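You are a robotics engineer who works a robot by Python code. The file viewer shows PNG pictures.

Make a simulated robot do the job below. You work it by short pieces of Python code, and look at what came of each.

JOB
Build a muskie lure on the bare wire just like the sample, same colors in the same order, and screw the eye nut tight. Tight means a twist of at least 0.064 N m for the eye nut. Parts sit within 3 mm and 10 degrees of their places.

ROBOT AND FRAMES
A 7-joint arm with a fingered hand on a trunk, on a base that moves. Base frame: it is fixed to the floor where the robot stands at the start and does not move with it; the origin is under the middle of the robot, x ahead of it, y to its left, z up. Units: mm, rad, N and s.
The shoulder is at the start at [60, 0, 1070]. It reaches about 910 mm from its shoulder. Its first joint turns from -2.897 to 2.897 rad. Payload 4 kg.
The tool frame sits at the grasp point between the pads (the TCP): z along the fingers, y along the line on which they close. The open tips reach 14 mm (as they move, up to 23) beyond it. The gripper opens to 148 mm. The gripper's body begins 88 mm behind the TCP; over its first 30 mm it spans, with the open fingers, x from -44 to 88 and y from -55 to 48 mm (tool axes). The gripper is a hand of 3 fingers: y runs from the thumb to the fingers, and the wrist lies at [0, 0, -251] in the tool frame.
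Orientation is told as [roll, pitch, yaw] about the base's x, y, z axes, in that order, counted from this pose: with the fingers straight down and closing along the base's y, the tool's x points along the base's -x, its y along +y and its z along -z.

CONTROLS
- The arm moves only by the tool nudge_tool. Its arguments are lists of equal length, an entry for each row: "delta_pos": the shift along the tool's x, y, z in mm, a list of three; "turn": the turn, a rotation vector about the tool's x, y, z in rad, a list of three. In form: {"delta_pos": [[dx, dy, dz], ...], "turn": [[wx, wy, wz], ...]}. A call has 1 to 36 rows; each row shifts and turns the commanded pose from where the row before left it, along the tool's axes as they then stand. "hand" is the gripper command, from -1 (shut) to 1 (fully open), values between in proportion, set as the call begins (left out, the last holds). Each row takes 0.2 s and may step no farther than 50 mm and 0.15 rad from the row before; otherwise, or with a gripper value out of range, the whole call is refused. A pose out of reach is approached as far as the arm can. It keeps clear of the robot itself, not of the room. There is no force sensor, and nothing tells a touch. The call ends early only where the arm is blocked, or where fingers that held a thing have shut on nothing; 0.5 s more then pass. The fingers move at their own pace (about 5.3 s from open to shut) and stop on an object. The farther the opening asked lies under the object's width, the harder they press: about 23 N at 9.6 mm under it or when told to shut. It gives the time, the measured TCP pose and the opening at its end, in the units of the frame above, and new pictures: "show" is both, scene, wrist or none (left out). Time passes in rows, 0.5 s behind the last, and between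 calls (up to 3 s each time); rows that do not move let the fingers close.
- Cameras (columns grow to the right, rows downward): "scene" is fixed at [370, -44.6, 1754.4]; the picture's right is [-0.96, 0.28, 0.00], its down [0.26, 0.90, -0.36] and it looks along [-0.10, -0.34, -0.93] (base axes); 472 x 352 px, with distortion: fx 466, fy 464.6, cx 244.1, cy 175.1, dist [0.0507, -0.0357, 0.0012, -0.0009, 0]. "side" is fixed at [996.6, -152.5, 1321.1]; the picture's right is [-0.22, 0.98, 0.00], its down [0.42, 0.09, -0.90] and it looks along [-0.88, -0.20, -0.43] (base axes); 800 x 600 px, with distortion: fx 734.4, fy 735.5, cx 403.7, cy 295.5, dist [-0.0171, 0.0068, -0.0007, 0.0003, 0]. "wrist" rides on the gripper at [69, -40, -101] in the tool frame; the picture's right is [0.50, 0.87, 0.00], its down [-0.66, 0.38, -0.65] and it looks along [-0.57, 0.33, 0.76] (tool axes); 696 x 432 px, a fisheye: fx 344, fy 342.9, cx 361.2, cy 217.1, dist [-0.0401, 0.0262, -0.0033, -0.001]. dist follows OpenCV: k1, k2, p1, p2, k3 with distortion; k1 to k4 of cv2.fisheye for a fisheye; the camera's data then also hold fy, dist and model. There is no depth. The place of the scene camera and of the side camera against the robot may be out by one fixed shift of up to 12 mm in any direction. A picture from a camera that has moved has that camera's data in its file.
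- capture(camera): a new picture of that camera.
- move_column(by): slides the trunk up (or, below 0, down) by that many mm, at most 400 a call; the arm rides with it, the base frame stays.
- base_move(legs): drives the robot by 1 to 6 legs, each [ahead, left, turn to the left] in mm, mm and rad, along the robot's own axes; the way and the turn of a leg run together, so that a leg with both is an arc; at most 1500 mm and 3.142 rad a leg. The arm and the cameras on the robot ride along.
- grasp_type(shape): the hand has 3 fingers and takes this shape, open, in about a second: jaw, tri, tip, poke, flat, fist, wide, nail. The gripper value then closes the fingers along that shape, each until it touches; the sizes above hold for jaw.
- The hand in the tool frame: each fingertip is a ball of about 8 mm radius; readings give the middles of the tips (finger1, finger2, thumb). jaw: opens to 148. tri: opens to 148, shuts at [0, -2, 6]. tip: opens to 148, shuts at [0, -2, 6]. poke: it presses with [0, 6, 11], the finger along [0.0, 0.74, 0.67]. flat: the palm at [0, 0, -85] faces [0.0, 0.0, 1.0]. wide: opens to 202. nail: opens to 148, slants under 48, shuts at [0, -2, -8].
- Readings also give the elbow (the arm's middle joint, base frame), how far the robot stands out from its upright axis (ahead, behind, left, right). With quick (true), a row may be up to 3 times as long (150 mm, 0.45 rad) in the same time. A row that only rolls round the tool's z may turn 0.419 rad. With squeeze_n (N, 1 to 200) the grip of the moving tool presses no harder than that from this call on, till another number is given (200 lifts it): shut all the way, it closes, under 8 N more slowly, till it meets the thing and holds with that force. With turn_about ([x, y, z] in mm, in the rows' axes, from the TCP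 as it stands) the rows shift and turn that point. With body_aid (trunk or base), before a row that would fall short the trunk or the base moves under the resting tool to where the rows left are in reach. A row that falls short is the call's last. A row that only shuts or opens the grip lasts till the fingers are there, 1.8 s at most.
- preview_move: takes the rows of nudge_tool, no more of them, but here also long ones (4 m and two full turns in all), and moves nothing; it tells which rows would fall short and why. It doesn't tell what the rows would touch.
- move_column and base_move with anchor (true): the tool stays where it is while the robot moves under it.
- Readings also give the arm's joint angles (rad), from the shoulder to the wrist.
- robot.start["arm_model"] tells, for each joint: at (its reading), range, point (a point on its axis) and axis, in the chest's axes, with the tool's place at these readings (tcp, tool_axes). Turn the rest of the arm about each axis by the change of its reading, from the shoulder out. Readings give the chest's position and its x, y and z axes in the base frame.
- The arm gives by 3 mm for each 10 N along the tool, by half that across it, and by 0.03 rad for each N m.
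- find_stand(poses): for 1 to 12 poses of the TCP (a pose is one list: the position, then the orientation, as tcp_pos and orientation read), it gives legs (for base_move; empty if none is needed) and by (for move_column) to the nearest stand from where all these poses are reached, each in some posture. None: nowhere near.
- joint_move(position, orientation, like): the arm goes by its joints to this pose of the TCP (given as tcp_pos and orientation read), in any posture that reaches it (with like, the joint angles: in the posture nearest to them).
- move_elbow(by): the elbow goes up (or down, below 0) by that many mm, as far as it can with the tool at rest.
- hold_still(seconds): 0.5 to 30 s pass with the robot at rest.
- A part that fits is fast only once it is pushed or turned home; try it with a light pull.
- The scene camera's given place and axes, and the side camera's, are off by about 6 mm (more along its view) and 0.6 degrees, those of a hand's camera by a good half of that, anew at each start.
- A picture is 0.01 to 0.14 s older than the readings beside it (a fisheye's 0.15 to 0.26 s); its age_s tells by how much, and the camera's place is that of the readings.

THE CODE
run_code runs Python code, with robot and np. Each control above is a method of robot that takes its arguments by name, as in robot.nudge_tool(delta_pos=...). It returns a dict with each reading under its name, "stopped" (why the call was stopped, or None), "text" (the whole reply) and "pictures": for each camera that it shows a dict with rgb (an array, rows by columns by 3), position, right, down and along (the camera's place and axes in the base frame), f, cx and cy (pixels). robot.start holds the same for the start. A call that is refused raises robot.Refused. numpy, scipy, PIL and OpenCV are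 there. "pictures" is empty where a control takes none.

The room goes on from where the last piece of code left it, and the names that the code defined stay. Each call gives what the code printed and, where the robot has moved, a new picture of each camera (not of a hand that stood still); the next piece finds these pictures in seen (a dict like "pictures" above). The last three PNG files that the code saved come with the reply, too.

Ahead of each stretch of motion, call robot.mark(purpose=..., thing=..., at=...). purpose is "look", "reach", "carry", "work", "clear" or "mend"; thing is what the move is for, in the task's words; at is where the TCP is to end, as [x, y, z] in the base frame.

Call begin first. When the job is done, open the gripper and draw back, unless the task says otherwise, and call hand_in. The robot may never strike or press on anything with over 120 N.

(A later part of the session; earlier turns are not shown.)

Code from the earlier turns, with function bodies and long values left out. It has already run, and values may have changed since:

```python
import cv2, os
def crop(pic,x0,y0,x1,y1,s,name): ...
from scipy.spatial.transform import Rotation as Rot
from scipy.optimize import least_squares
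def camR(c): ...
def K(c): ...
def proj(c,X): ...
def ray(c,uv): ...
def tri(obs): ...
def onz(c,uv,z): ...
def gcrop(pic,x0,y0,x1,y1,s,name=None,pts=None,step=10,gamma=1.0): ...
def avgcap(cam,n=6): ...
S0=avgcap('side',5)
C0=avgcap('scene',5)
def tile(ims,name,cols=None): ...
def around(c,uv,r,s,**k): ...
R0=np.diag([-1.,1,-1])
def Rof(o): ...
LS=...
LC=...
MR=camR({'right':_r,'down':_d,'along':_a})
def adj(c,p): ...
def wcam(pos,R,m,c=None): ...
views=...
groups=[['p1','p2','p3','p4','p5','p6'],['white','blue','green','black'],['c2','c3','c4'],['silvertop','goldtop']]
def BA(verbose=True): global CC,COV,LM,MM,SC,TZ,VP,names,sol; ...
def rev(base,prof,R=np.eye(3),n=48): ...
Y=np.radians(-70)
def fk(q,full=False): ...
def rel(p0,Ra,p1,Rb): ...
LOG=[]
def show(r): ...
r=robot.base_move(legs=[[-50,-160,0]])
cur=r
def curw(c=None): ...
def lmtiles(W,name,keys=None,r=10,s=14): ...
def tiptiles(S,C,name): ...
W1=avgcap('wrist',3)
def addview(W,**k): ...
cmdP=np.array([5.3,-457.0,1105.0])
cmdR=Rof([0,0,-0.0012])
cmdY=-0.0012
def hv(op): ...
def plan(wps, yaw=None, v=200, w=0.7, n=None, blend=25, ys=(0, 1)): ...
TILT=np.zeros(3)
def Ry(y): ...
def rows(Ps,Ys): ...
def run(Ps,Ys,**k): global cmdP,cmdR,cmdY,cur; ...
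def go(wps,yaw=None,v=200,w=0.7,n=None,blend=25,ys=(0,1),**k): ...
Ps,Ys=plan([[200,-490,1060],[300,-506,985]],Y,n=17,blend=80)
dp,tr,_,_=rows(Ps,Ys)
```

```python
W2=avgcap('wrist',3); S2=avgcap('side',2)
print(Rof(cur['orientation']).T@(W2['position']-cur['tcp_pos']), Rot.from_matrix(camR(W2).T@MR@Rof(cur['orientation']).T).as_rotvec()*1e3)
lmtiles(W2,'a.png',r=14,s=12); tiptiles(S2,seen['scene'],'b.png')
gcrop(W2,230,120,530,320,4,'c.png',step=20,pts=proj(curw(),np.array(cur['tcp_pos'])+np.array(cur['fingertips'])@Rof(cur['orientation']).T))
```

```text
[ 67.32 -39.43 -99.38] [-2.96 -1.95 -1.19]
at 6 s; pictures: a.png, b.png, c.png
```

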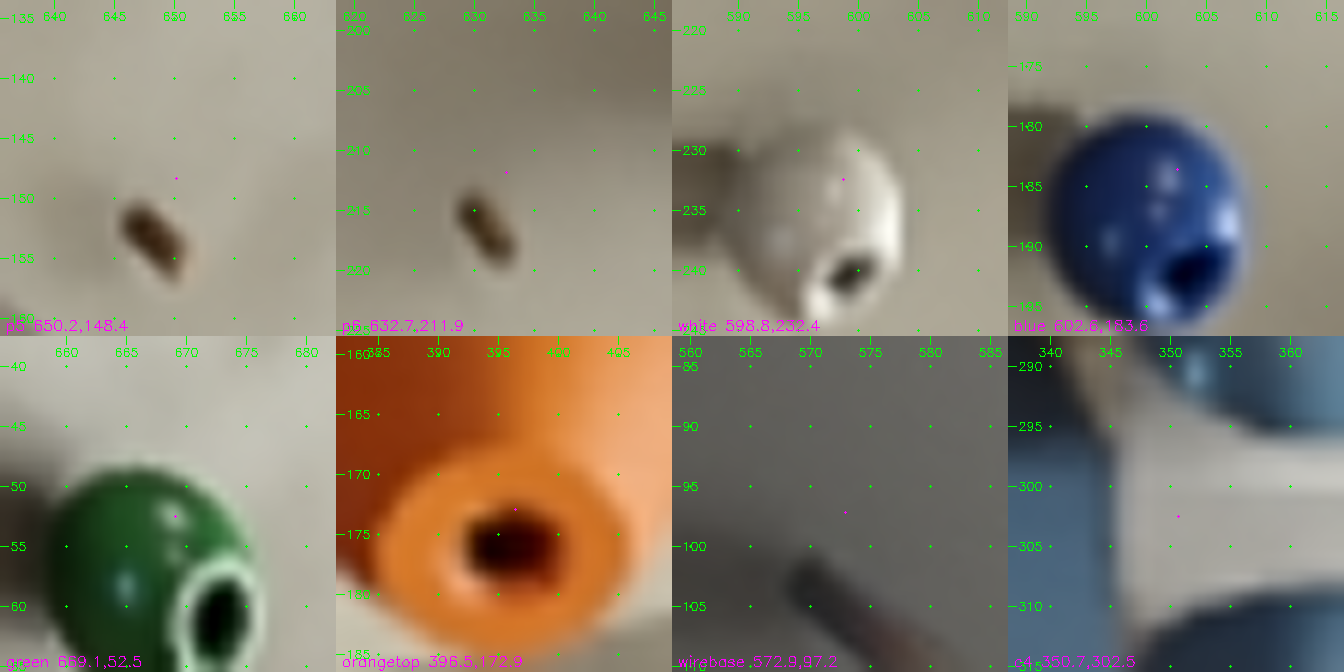

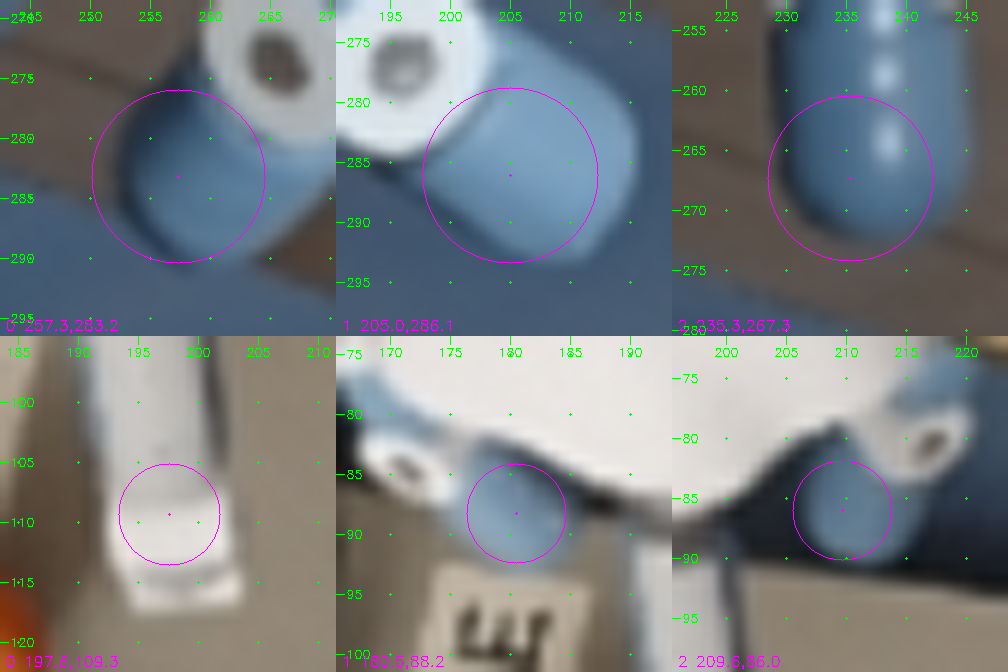

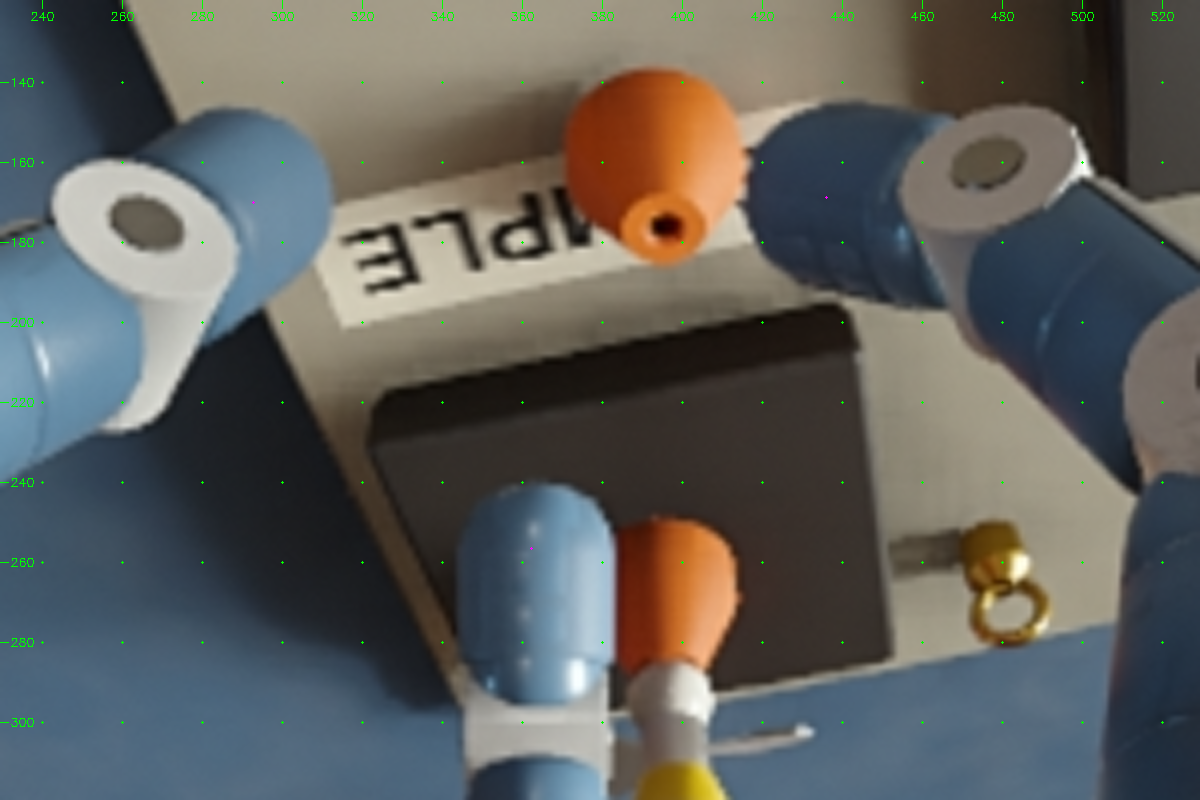

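```python
addview({'p5':(648.3,153.7),'p6':(631,216.5),'white':(596.3,236.4),'blue':(599.9,188),'green':(667.3,58.2),'orangetop':(395.3,176.6),'wirebase':(569.8,103)},
  tS={0:(259.9,282.9),1:(207.6,285.5),2:(237.3,265.3)},tC={1:(180.8,88.4),2:(210.5,86.3)},tW={0:(291.5,167),1:(363.4,256.8),2:(437,166)})
views[-1]['tW']={2:(291.5,167),1:(363.4,256.8),0:(437,166)}
BA()
```

```text
cost 94.77422962453171 157
side [-8.64 -8.68 -6.43] [ 2.29 -3.85 -3.43] scene [-15.98  -9.21  -1.38] [13.55  7.5  -9.48] 
mount [ 4.32 -3.95 -1.39] [-3.17 -0.1  -0.61] sd [0.41 0.43 1.68] tz 0.31706001579515636
 view [ 0.49 -0.55  0.27] [ 0.97 -0.76 -2.03]
 view [ 0.23 -0.09 -0.25] [ 2.12 -0.54 -2.62]
 view [-0.45  0.43  0.  ] [0.3  3.39 5.63]
p1 [ 266.11 -333.76  876.14] [0.73 0.63 1.79]
p2 [ 301.35 -257.45  876.11] [0.83 0.73 1.79]
p3 [ 337.29 -180.66  876.11] [0.96 0.86 1.79]
p4 [ 427.51 -211.82  876.15] [1.02 0.93 1.79]
p5 [ 483.71 -315.    876.19] [1.   0.93 1.79]
p6 [ 555.33 -348.82  876.17] [1.11 1.04 1.79]
white [ 546.4  -396.68  880.36] [1.08 1.   1.8 ]
blue [ 481.86 -378.89  880.34] [0.97 0.89 1.8 ]
green [ 398.32 -274.44  880.32] [0.89 0.83 1.79]
black [ 504.45 -247.29  880.34] [1.09 1.01 1.8 ]
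yellowtop [ 576.61 -281.36  932.75] [1.2  1.11 1.82]
redtop [ 461.   -235.3   899.38] [1.1  0.96 1.85]
orangetop [ 344.2  -514.3   901.53] [0.71 0.66 1.79]
silvertop [ 244.98 -402.78  885.16] [0.68 0.59 1.78]
goldtop [ 255.8  -287.82  885.2 ] [0.75 0.66 1.78]
wiretop [ 374.63 -384.03 1067.43] [0.79 0.72 1.74]
wirebase [ 374.62 -384.19  892.8 ] [0.76 0.71 1.79]
c2 [ 139.81 -509.77  872.32] [0.63 0.57 1.79]
c3 [ 320.86 -124.32  872.24] [1.03 0.93 1.79]
c4 [ 464.11 -660.47  872.28] [1.07 1.06 1.79]
at 6 s; pictures: none, as the robot has not moved
```

```python
zb=872.3
c=LM['orangetop']
robot.mark(purpose='reach',thing='orange cone',at=[344,-514,890])
go([[c[0],c[1],940],[c[0],c[1],890]],np.radians(-100),v=90,ys=(0,.7))
W3=avgcap('wrist',2); S3=avgcap('side',2)
lmtiles(W3,'a.png',r=14,s=12); tiptiles(S3,C0,'b.png')
gcrop(S3,160,300,290,410,8,'c.png')
```

```text
t 7.6 tcp [344.7, -513.9, 890.5] ori [-0.003, 0.005, -1.741] open 48.5 stopped None
  tips [[28.0, 15.6, 5.9], [-28.1, 16.0, 6.1], [0.6, -31.1, 5.6]] q [0.201, 0.798, -0.89, 1.688, 0.714, 1.018, -1.173] chest [-49.7, -160.7, 1069.9] base [-52.5, -161.2, -0.005]
  cmd [ 344.2 -514.3  890. ] err [0.5 0.4 0.5] rot err mrad [5.44 2.1  4.34]
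at 8 s; pictures: scene, wrist, side, a.png, b.png, c.png
```

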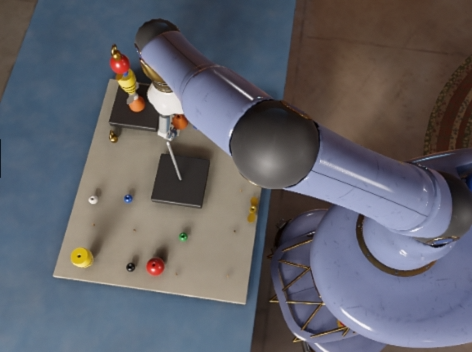

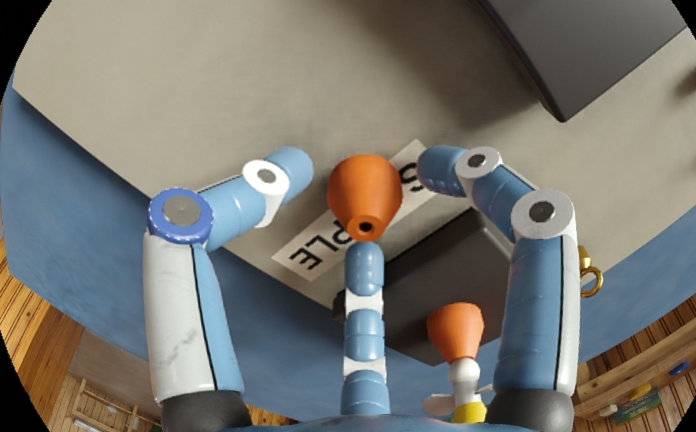

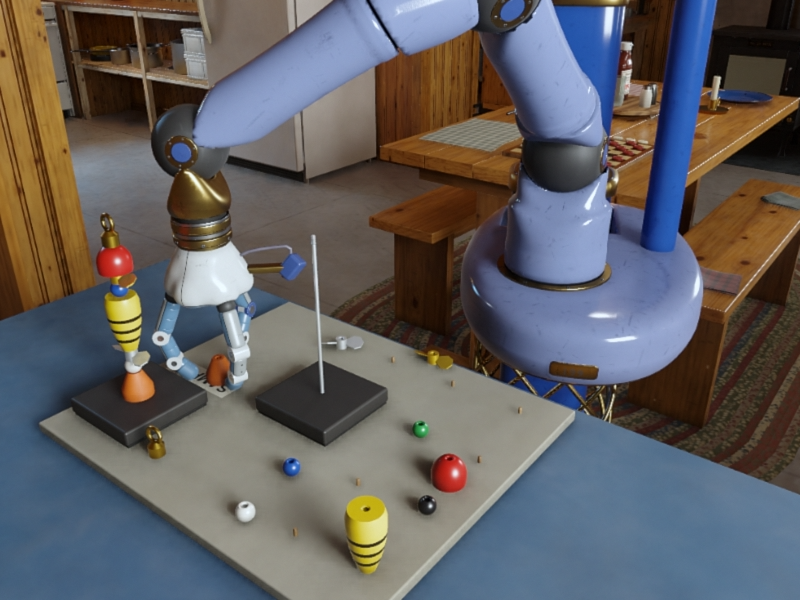

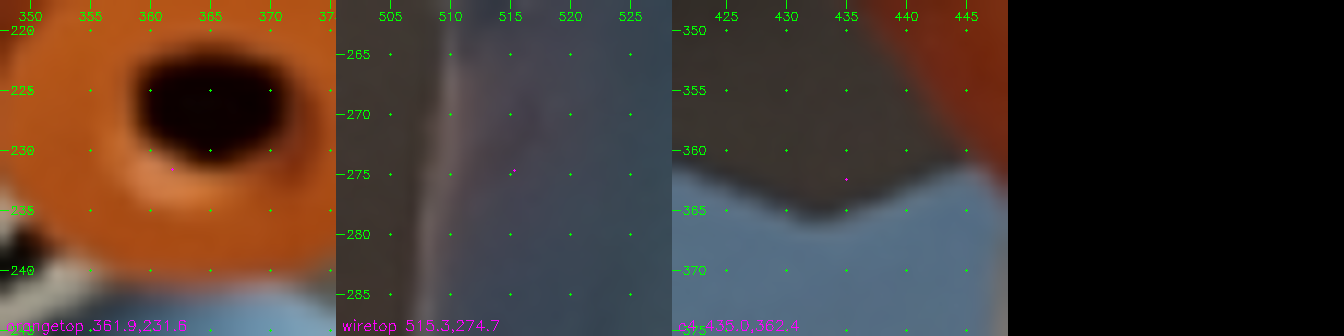

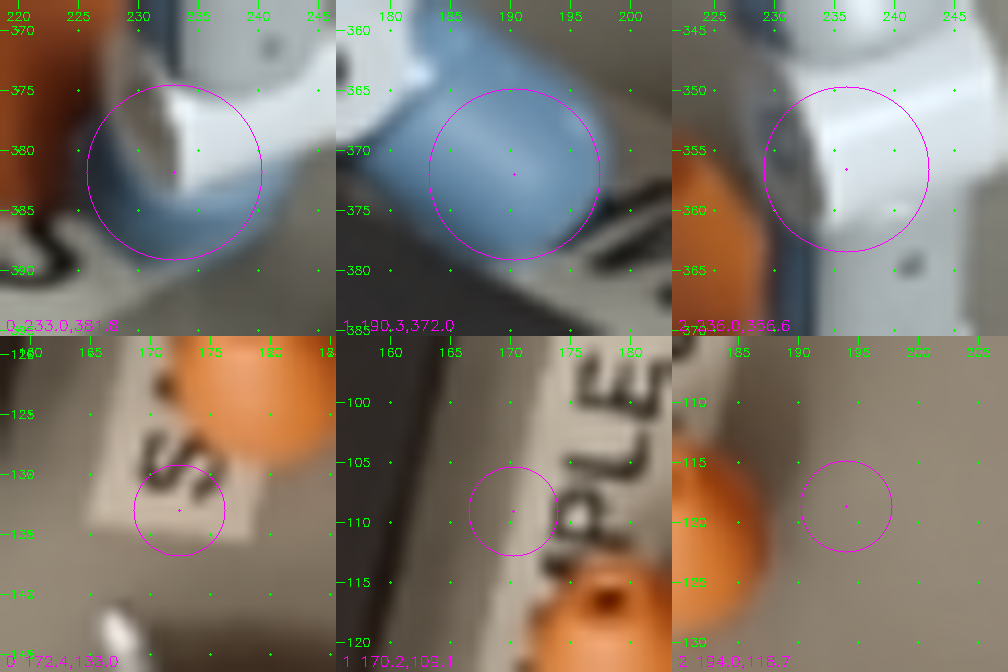

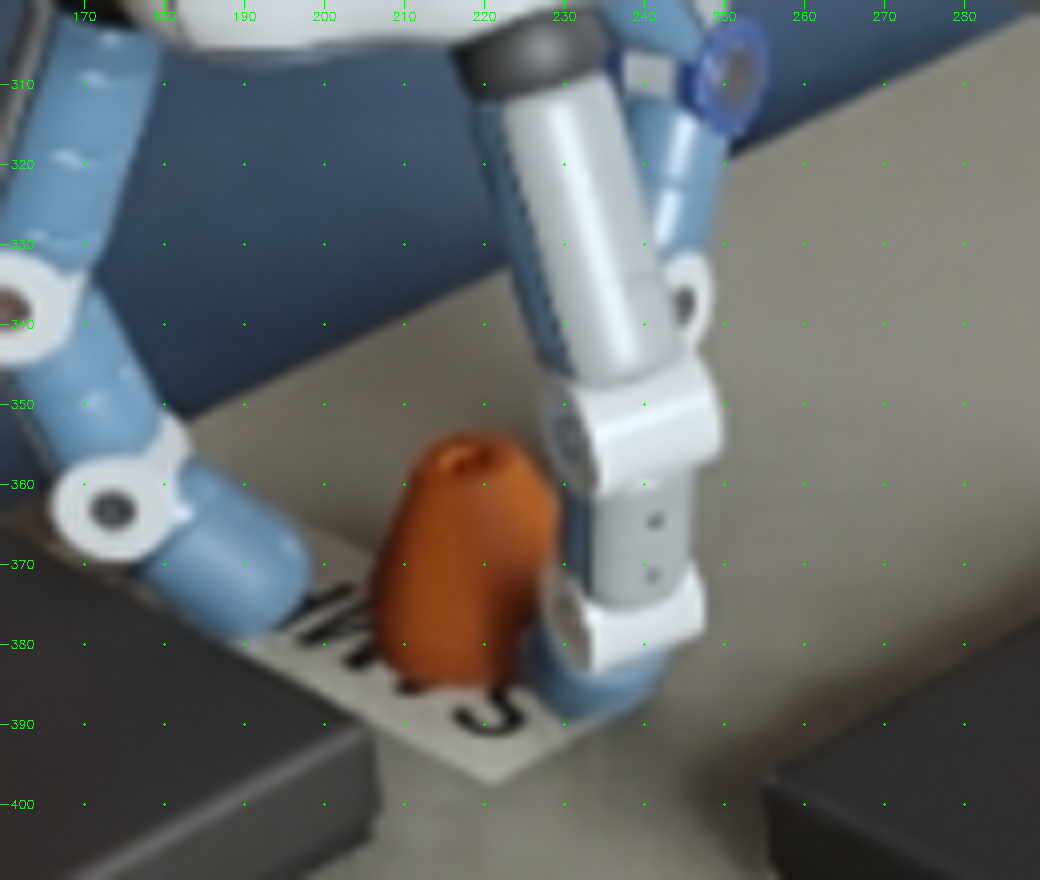

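```python
import inspect
def BA(verbose=True):
    global SC,CC,MM,LM,VP,sol,names,TZ,COV
    cnt={}
    for D in [LS,LC]+[v['W'] for v in views]:
        for k in D: cnt[k]=cnt.get(k,0)+1
    names=[k for k in cnt if cnt[k]>=2]
    X0=[]
    for k in names:
        ob=[]
        if k in LS: ob.append((SC,LS[k]))
        if k in LC: ob.append((CC,LC[k]))
        for v in views:
            if k in v['W']: ob.append((wcam(v['pos'],v['R'],MM),v['W'][k]))
        X0.append(tri(ob)[0])
    nv=len(views); ix={k:i for i,k in enumerate(names)}
    def un(x): return x[:6],x[6:12],x[12:18],x[18],x[19:19+6*nv].reshape(nv,6),x[19+6*nv:].reshape(-1,3)
    def res(x,lab=False):
        s,c,m,tz,vp,X=un(x); r=[];L=[]
        sc=adj(S0,s);cc=adj(C0,c)
        def add(l,v): 
            r.append(np.ravel(v)); L.append((l,v))
        add('ps',s/[10,10,10,.01,.01,.01]); add('pc',c/[10,10,10,.01,.01,.01]); add('pm',m/[3,3,3,.006,.006,.006]); add('tz',[tz/1])
        for cam,D,sg,l in[(sc,LS,.25,'S'),(cc,LC,.25,'C')]:
            ks=[k for k in D if k in ix]; add((l,ks),(proj(cam,X[[ix[k] for k in ks]])-np.array([D[k] for k in ks]))/sg)
        for n,(v,p) in enumerate(zip(views,vp)):
            sp=v.get('sp',.45); add('pv',p/[sp,sp,.45,.003,.003,.003])
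            pos=v['pos']+p[:3];R=Rot.from_rotvec(p[3:]).as_matrix()@v['R']; wc=wcam(pos,R,m)
            ks=[k for k in v['W'] if k in ix]
            if ks: add((f'W{n}',ks),(proj(wc,X[[ix[k] for k in ks]])-np.array([v['W'][k] for k in ks]))/.4)
            T=pos+(v['tips']+[0,0,tz])@R.T
            for key,cam,sg in[('tS',sc,.7),('tC',cc,.7),('tW',wc,2)]:
                if v.get(key): ks=list(v[key]); add((key+str(n),ks),(proj(cam,T[ks])-np.array([v[key][k] for k in ks]))/sg)
            if v.get('wl') is not None:   # rays (camera axes) through the wire's centre line
                d=v['wl']@camR(wc); nn=np.cross(X[ix['wiretop']]-wc['position'],X[ix['wirebase']]-wc['position']); nn/=np.linalg.norm(nn)
                add((f'wl{n}',range(len(d))),(d@nn)[:,None]*344/.4)
        for g in groups:
            z=X[[ix[k] for k in g if k in ix],2]; add('g',(z-z.mean())/.15)
        add('vert',(X[ix['wiretop'],:2]-X[ix['wirebase'],:2])/.3)
        return L if lab else np.concatenate(r)
    x0=np.r_[sol.x[:19],np.zeros(6*nv),np.ravel(X0)]
    xs=np.r_[np.tile([1,1,1,.002,.002,.002],3),1,np.tile([1,1,1,.002,.002,.002],nv),np.ones(3*len(names))]
    sol=least_squares(res,x0,x_scale=xs,loss='soft_l1',f_scale=2.,max_nfev=15,ftol=1e-5)
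    s,c,MM,TZ,VP,X=un(sol.x); SC=adj(S0,s);CC=adj(C0,c);LM=dict(zip(names,X))
    COV=np.linalg.inv(sol.jac.T@sol.jac); sd=un(np.sqrt(np.diag(COV)))
    print('cost',2*sol.cost,len(sol.fun)-len(x0)); print('side',s[:3],s[3:]*1e3,'scene',c[:3],c[3:]*1e3,'\nmount',MM[:3],MM[3:]*1e3,'sd',sd[2][:3],'tz',TZ)
    for p in (VP if verbose is True else VP[-1:]): print(' view',p[:3],p[3:]*1e3)
    for k,d in zip(names,sd[5]):
        if verbose is True or (verbose and k in verbose): print(k,LM[k],d)
    for l,v in res(sol.x,True):
        if isinstance(l,tuple):
            for k,e in zip(l[1],v):
                if np.abs(e).max()>2.8: print('  outlier',l[0],k,e)
tile([around(W3,p,18,11,step=5) for p in [(365,227),(416,140),(272,258)]]+[around(S0,p,12,16,step=5) for p in [(240,386),(184,358),(221,397)]]+[around(C0,(177,112),28,7,step=5),around(W2,(308,173),18,11,step=5),around(W2,(315,201),18,11,step=5)],'a.png',3)
```

```text
at 8 s; pictures: a.png
```

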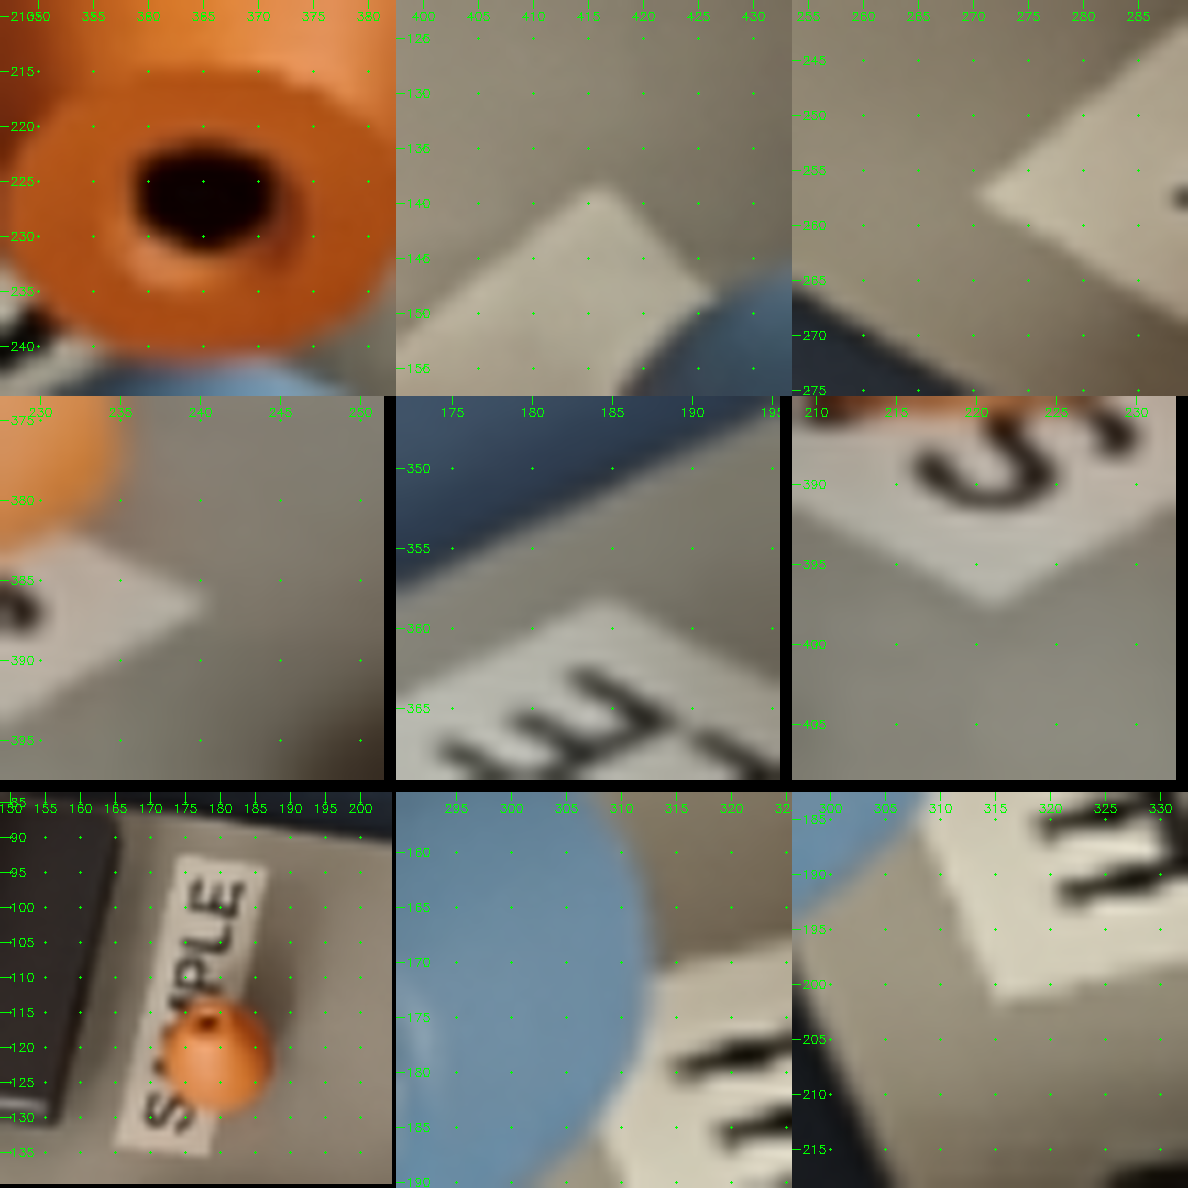

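```python
LS.update({'l1':(240.8,386.5),'l2':(184.5,357.8),'l3':(221.2,397.8)})
LC.update({'l1':(178.6,135.8),'l2':(187,94),'l3':(164.7,133.9),'l4':(173.7,92.2)})
views[2]['W']['l4']=(315.2,201.9)
groups[2]=['c2','c3','c4']; groups.append(['l1','l2','l3','l4'])
addview({'orangetop':(365.3,228.3),'l1':(416,137.7),'l2':(269.8,257.2)},tS={1:(190.3,372)})
BA()
def hand(i=-1):
    v=views[i];p=VP[i]; return v['pos']+p[:3],Rot.from_rotvec(p[3:]).as_matrix()@v['R']
hp,hR=hand(); print(hp,hR.T@(LM['orangetop']-hp))
```

```text
cost 124.00694128372973 173
side [-7.08 -6.55 -5.21] [ 2.58 -4.48 -1.87] scene [-15.96  -8.24   0.17] [14.02  7.4  -7.83] 
mount [ 4.69 -4.45 -2.53] [-3.15  0.52 -1.29] sd [0.43 0.48 1.07] tz 0.20775768247796594
 view [ 0.42 -0.16  0.18] [ 2.29 -0.73 -0.88]
 view [ 0.19 -0.13 -0.36] [ 3.4  -0.26 -1.89]
 view [ 0.03  0.71 -0.11] [0.14 5.63 4.57]
 view [-0.37 -0.36  0.29] [-0.    0.96 -0.16]
p1 [ 266.49 -333.06  875.86] [0.58 0.51 1.1 ]
p2 [ 301.7  -256.5   875.85] [0.69 0.58 1.11]
p3 [ 337.59 -179.46  875.85] [0.81 0.68 1.11]
p4 [ 428.03 -210.58  875.9 ] [0.83 0.74 1.11]
p5 [ 484.49 -313.92  875.94] [0.77 0.74 1.11]
p6 [ 556.3  -347.75  875.92] [0.83 0.83 1.11]
white [ 547.39 -395.78  880.08] [0.79 0.81 1.12]
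blue [ 482.7  -378.    880.06] [0.72 0.71 1.11]
green [ 398.86 -273.32  880.07] [0.71 0.65 1.11]
black [ 505.15 -246.02  880.08] [0.86 0.81 1.12]
yellowtop [ 577.51 -280.08  932.68] [0.93 0.9  1.16]
redtop [ 461.62 -234.07  899.22] [0.89 0.77 1.18]
orangetop [ 344.77 -514.02  900.92] [0.47 0.53 1.09]
silvertop [ 245.4  -402.31  884.84] [0.54 0.48 1.09]
goldtop [ 256.09 -287.01  884.9 ] [0.62 0.53 1.09]
wiretop [ 375.28 -383.28 1067.65] [0.62 0.6  1.09]
wirebase [ 375.24 -383.43  892.51] [0.57 0.57 1.1 ]
c2 [ 140.08 -509.75  871.94] [0.5  0.48 1.09]
c3 [ 321.   -123.    871.89] [0.89 0.74 1.1 ]
c4 [ 465.41 -660.26  871.9 ] [0.76 0.83 1.1 ]
l1 [ 355.74 -484.87  872.93] [0.51 0.5  1.11]
l2 [ 313.6  -575.09  873.02] [0.52 0.62 1.11]
l3 [ 381.61 -496.25  872.96] [0.63 0.63 1.11]
l4 [ 339.85 -587.24  872.97] [0.6  0.71 1.12]
[ 344.33 -514.26  890.79] [  0.35   0.35 -10.13]
at 8 s; pictures: none, as the robot has not moved
```

```python
def still(n): return np.tile(cmdP,(n,1)),[cmdY]*n
p=cmdP.copy()
run([p+[0,0,-1],p+[0,0,-2],p+[0,0,-2.3]]+[p+[0,0,-2.3]]*2,[cmdY]*5,hand=hv(22),squeeze_n=12)
def circ(T=None):
    T=np.array(cur['fingertips'] if T is None else T); A=2*(T[1:,:2]-T[0,:2]); b=(T[1:,:2]**2).sum(1)-(T[0,:2]**2).sum(); c=np.linalg.solve(A,b); return c,np.linalg.norm(T[0,:2]-c)
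print(circ(),circ(LOG[-2]['fingertips']),circ(LOG[0]['fingertips']))
W4=avgcap('wrist',2)
tile([gcrop(W3,280,130,450,280,4),gcrop(W4,280,130,450,280,4)],'a.png')
```

```text
t 8.7 tcp [343.1, -513.3, 889.3] ori [-0.002, 0.004, -1.74] open 29.0 stopped None
  tips [[15.9, 9.3, 5.0], [-18.3, 10.7, 3.8], [-0.2, -20.8, 4.6]] q [0.201, 0.798, -0.887, 1.695, 0.716, 1.011, -1.176] chest [-49.8, -160.6, 1069.9] base [-52.5, -161.2, -0.005]
  cmd [ 344.2 -514.3  887.7] err [-1.1  1.   1.6] rot err mrad [4.28 1.29 5.33]
(array([-1.64, -0.68]), np.float64(20.17568822862463)) (array([-0.16,  0.73]), np.float64(31.841529610038947)) (array([0.44, 0.42]), np.float64(82.0248293289307))
at 9 s; pictures: scene, wrist, side, a.png
```

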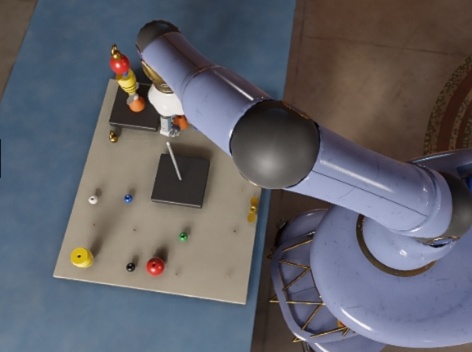

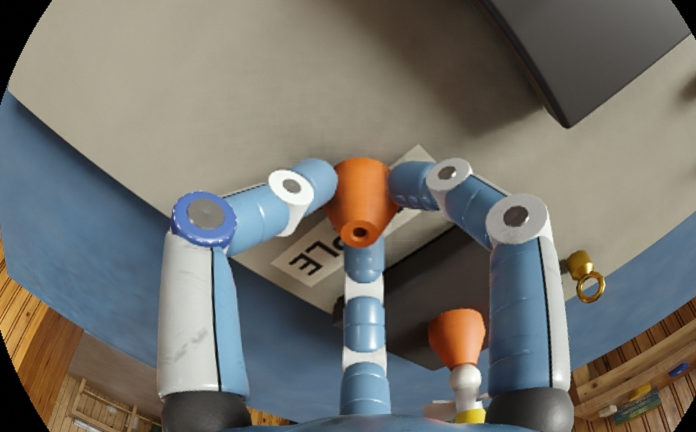

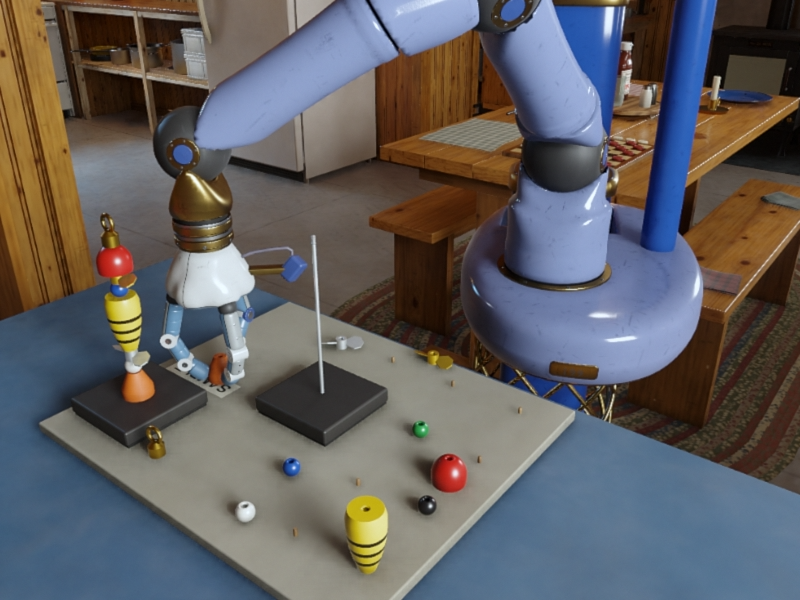

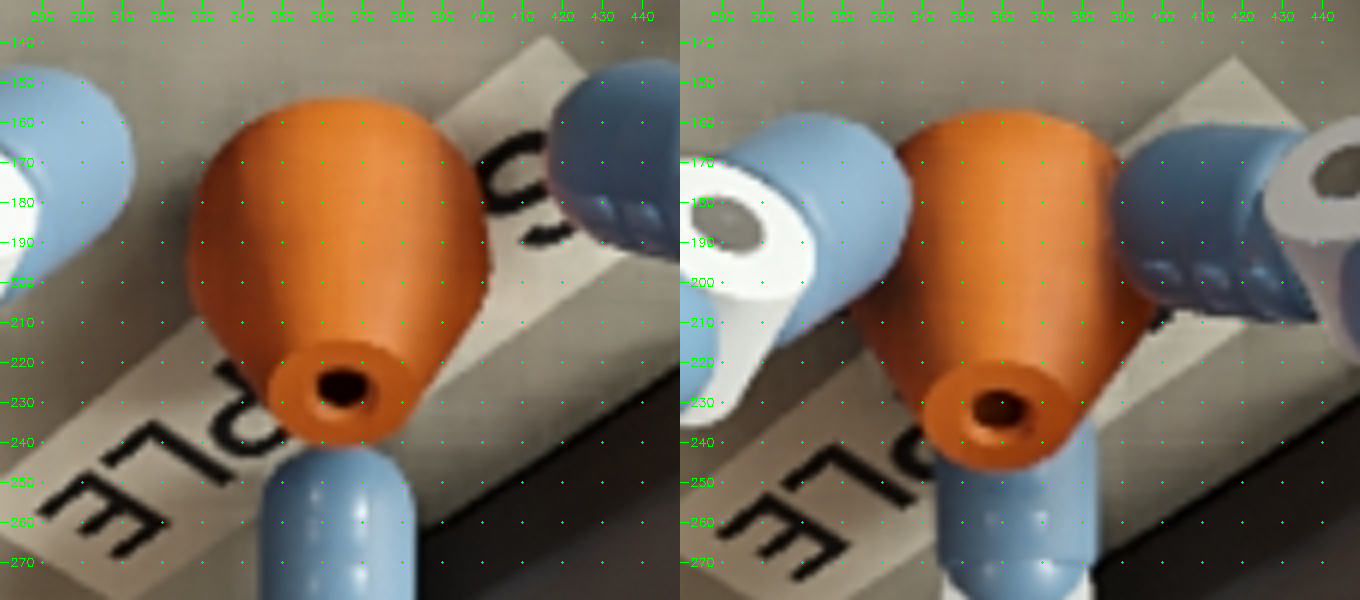

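```python
robot.mark(purpose='carry',thing='orange cone',at=[375,-383,1005])
go([cmdP+[0,0,14]],n=3)
print(circ())
W5=avgcap('wrist',2); S5=avgcap('side',1)
tile([gcrop(W4,280,130,450,280,4),gcrop(W5,280,130,450,280,4),gcrop(S5,180,325,265,400,8)],'a.png',2)
```

```text
t 9.6 tcp [344.8, -515.2, 902.0] ori [-0.002, 0.004, -1.741] open 29.0 stopped None
  tips [[15.9, 9.3, 5.0], [-18.3, 10.7, 3.8], [-0.2, -20.8, 4.6]] q [0.195, 0.778, -0.901, 1.682, 0.695, 1.035, -1.161] chest [-49.8, -160.6, 1069.9] base [-52.5, -161.2, -0.005]
  cmd [ 344.2 -514.3  901.7] err [ 0.6 -0.9  0.3] rot err mrad [4.28 1.28 4.33]
(array([-1.64, -0.68]), np.float64(20.17568822862463))
at 10 s; pictures: scene, wrist, side, a.png
```

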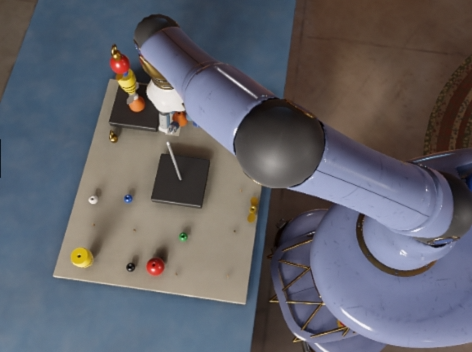

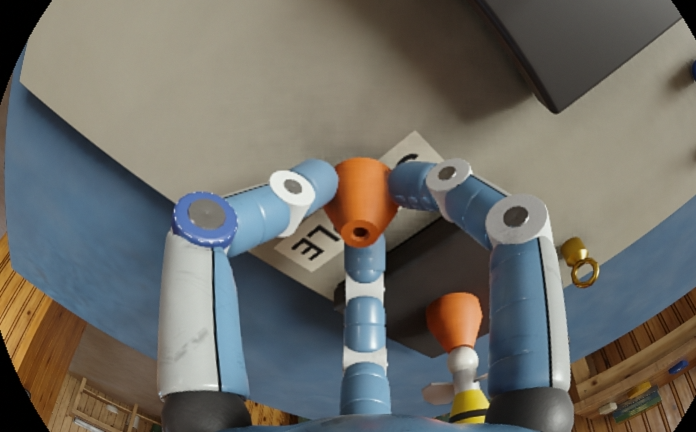

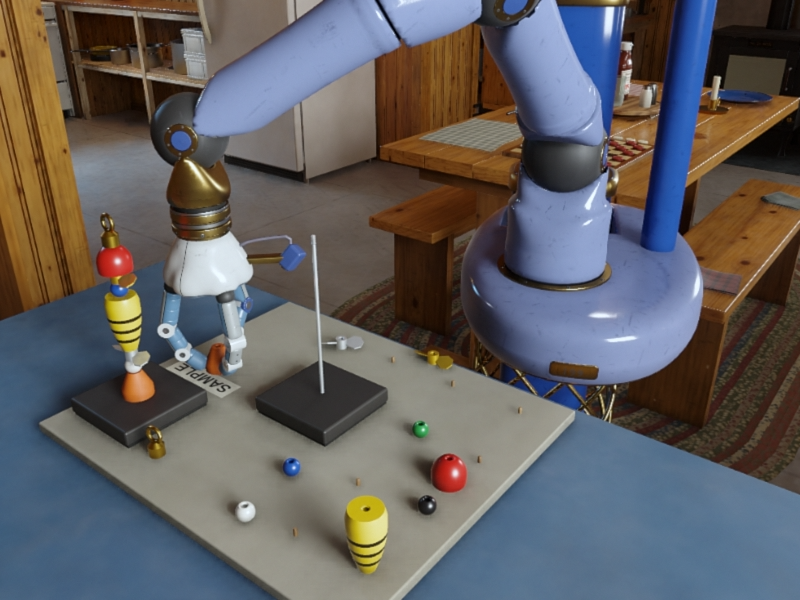

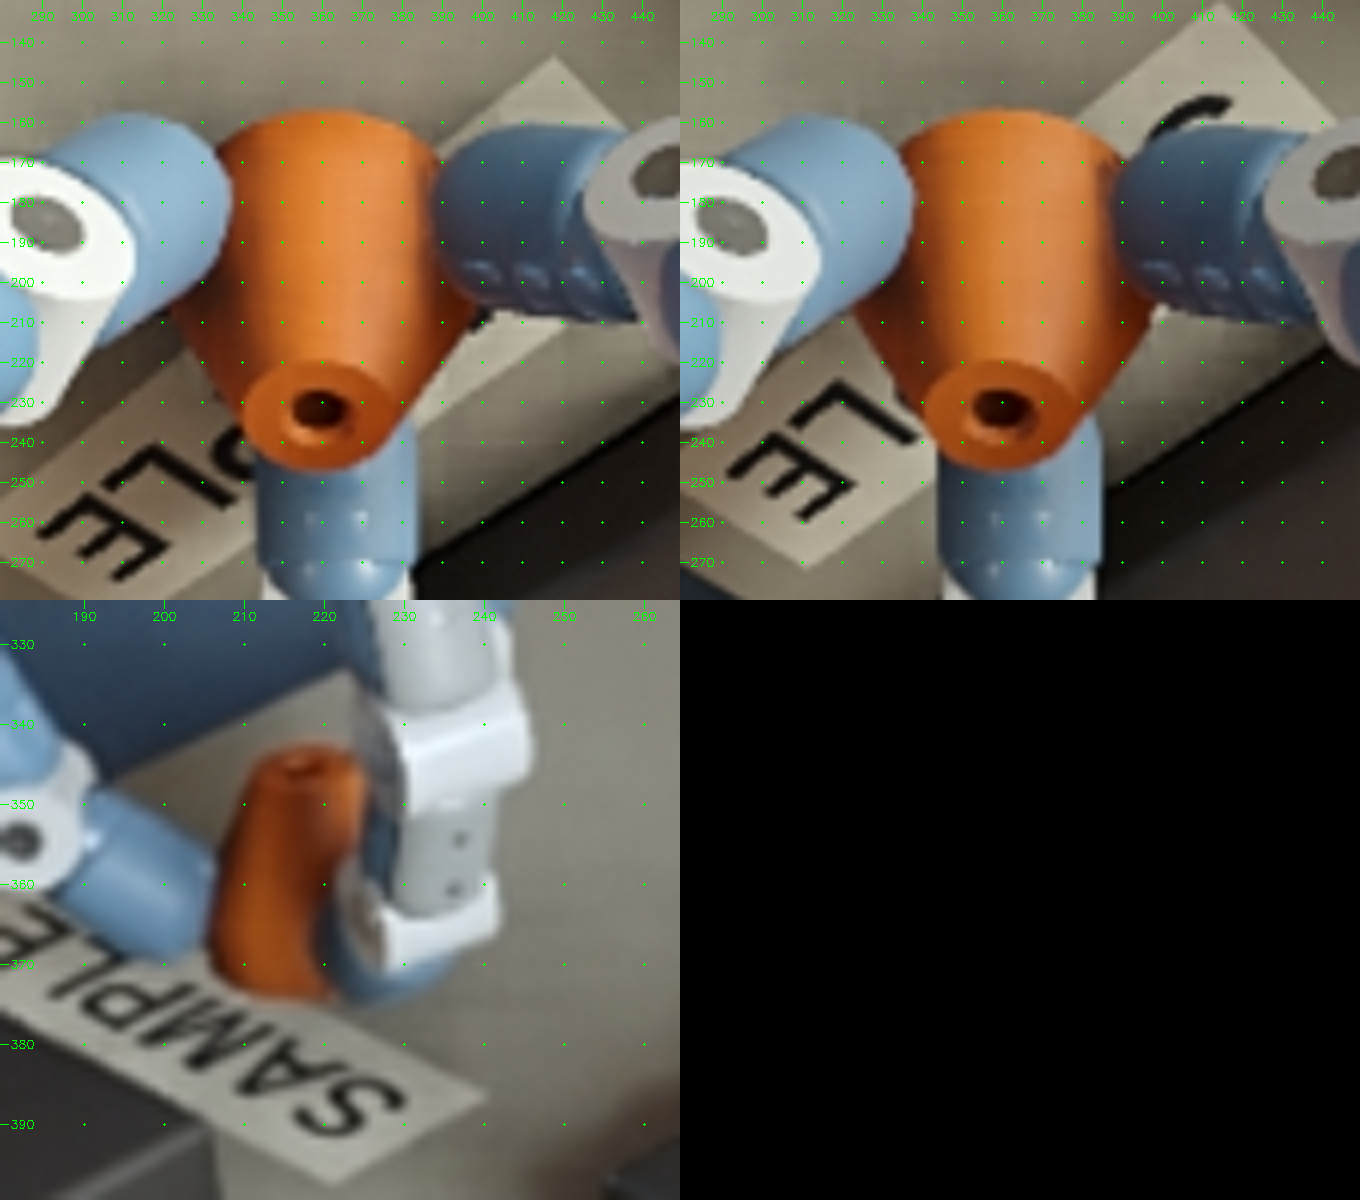

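```python
off=np.array([-1.2,-0.9,0])
tg=LM['wiretop']-Ry(Y)@off; print(tg)
go([[346,-485,1122],[tg[0],tg[1],1116]],Y,v=160,blend=70,ys=(.4,1))
W6=avgcap('wrist',3); S6=avgcap('side',3)
lmtiles(W6,'a.png',r=10,s=14)
tile([gcrop(W6,280,20,450,280,4),gcrop(S6,270,150,355,260,9)],'b.png',2)
tiptiles(S6,C0,'c.png')
```

```text
[ 375.72 -381.85 1067.65]
t 12.6 tcp [377.2, -381.7, 1115.6] ori [-0.002, 0.006, -1.223] open 29.0 stopped None
  tips [[15.3, 8.4, 5.2], [-17.9, 10.3, 5.1], [-0.2, -20.8, 4.6]] q [-0.258, 0.333, -1.033, 1.559, 0.29, 1.419, -1.145] chest [-49.7, -160.6, 1070.2] base [-52.5, -161.2, -0.005]
  cmd [ 375.72 -381.85 1116.  ] err [ 1.48  0.15 -0.4 ] rot err mrad [ 4.96  3.93 -1.26]
at 13 s; pictures: scene, wrist, side, a.png, b.png, c.png
```

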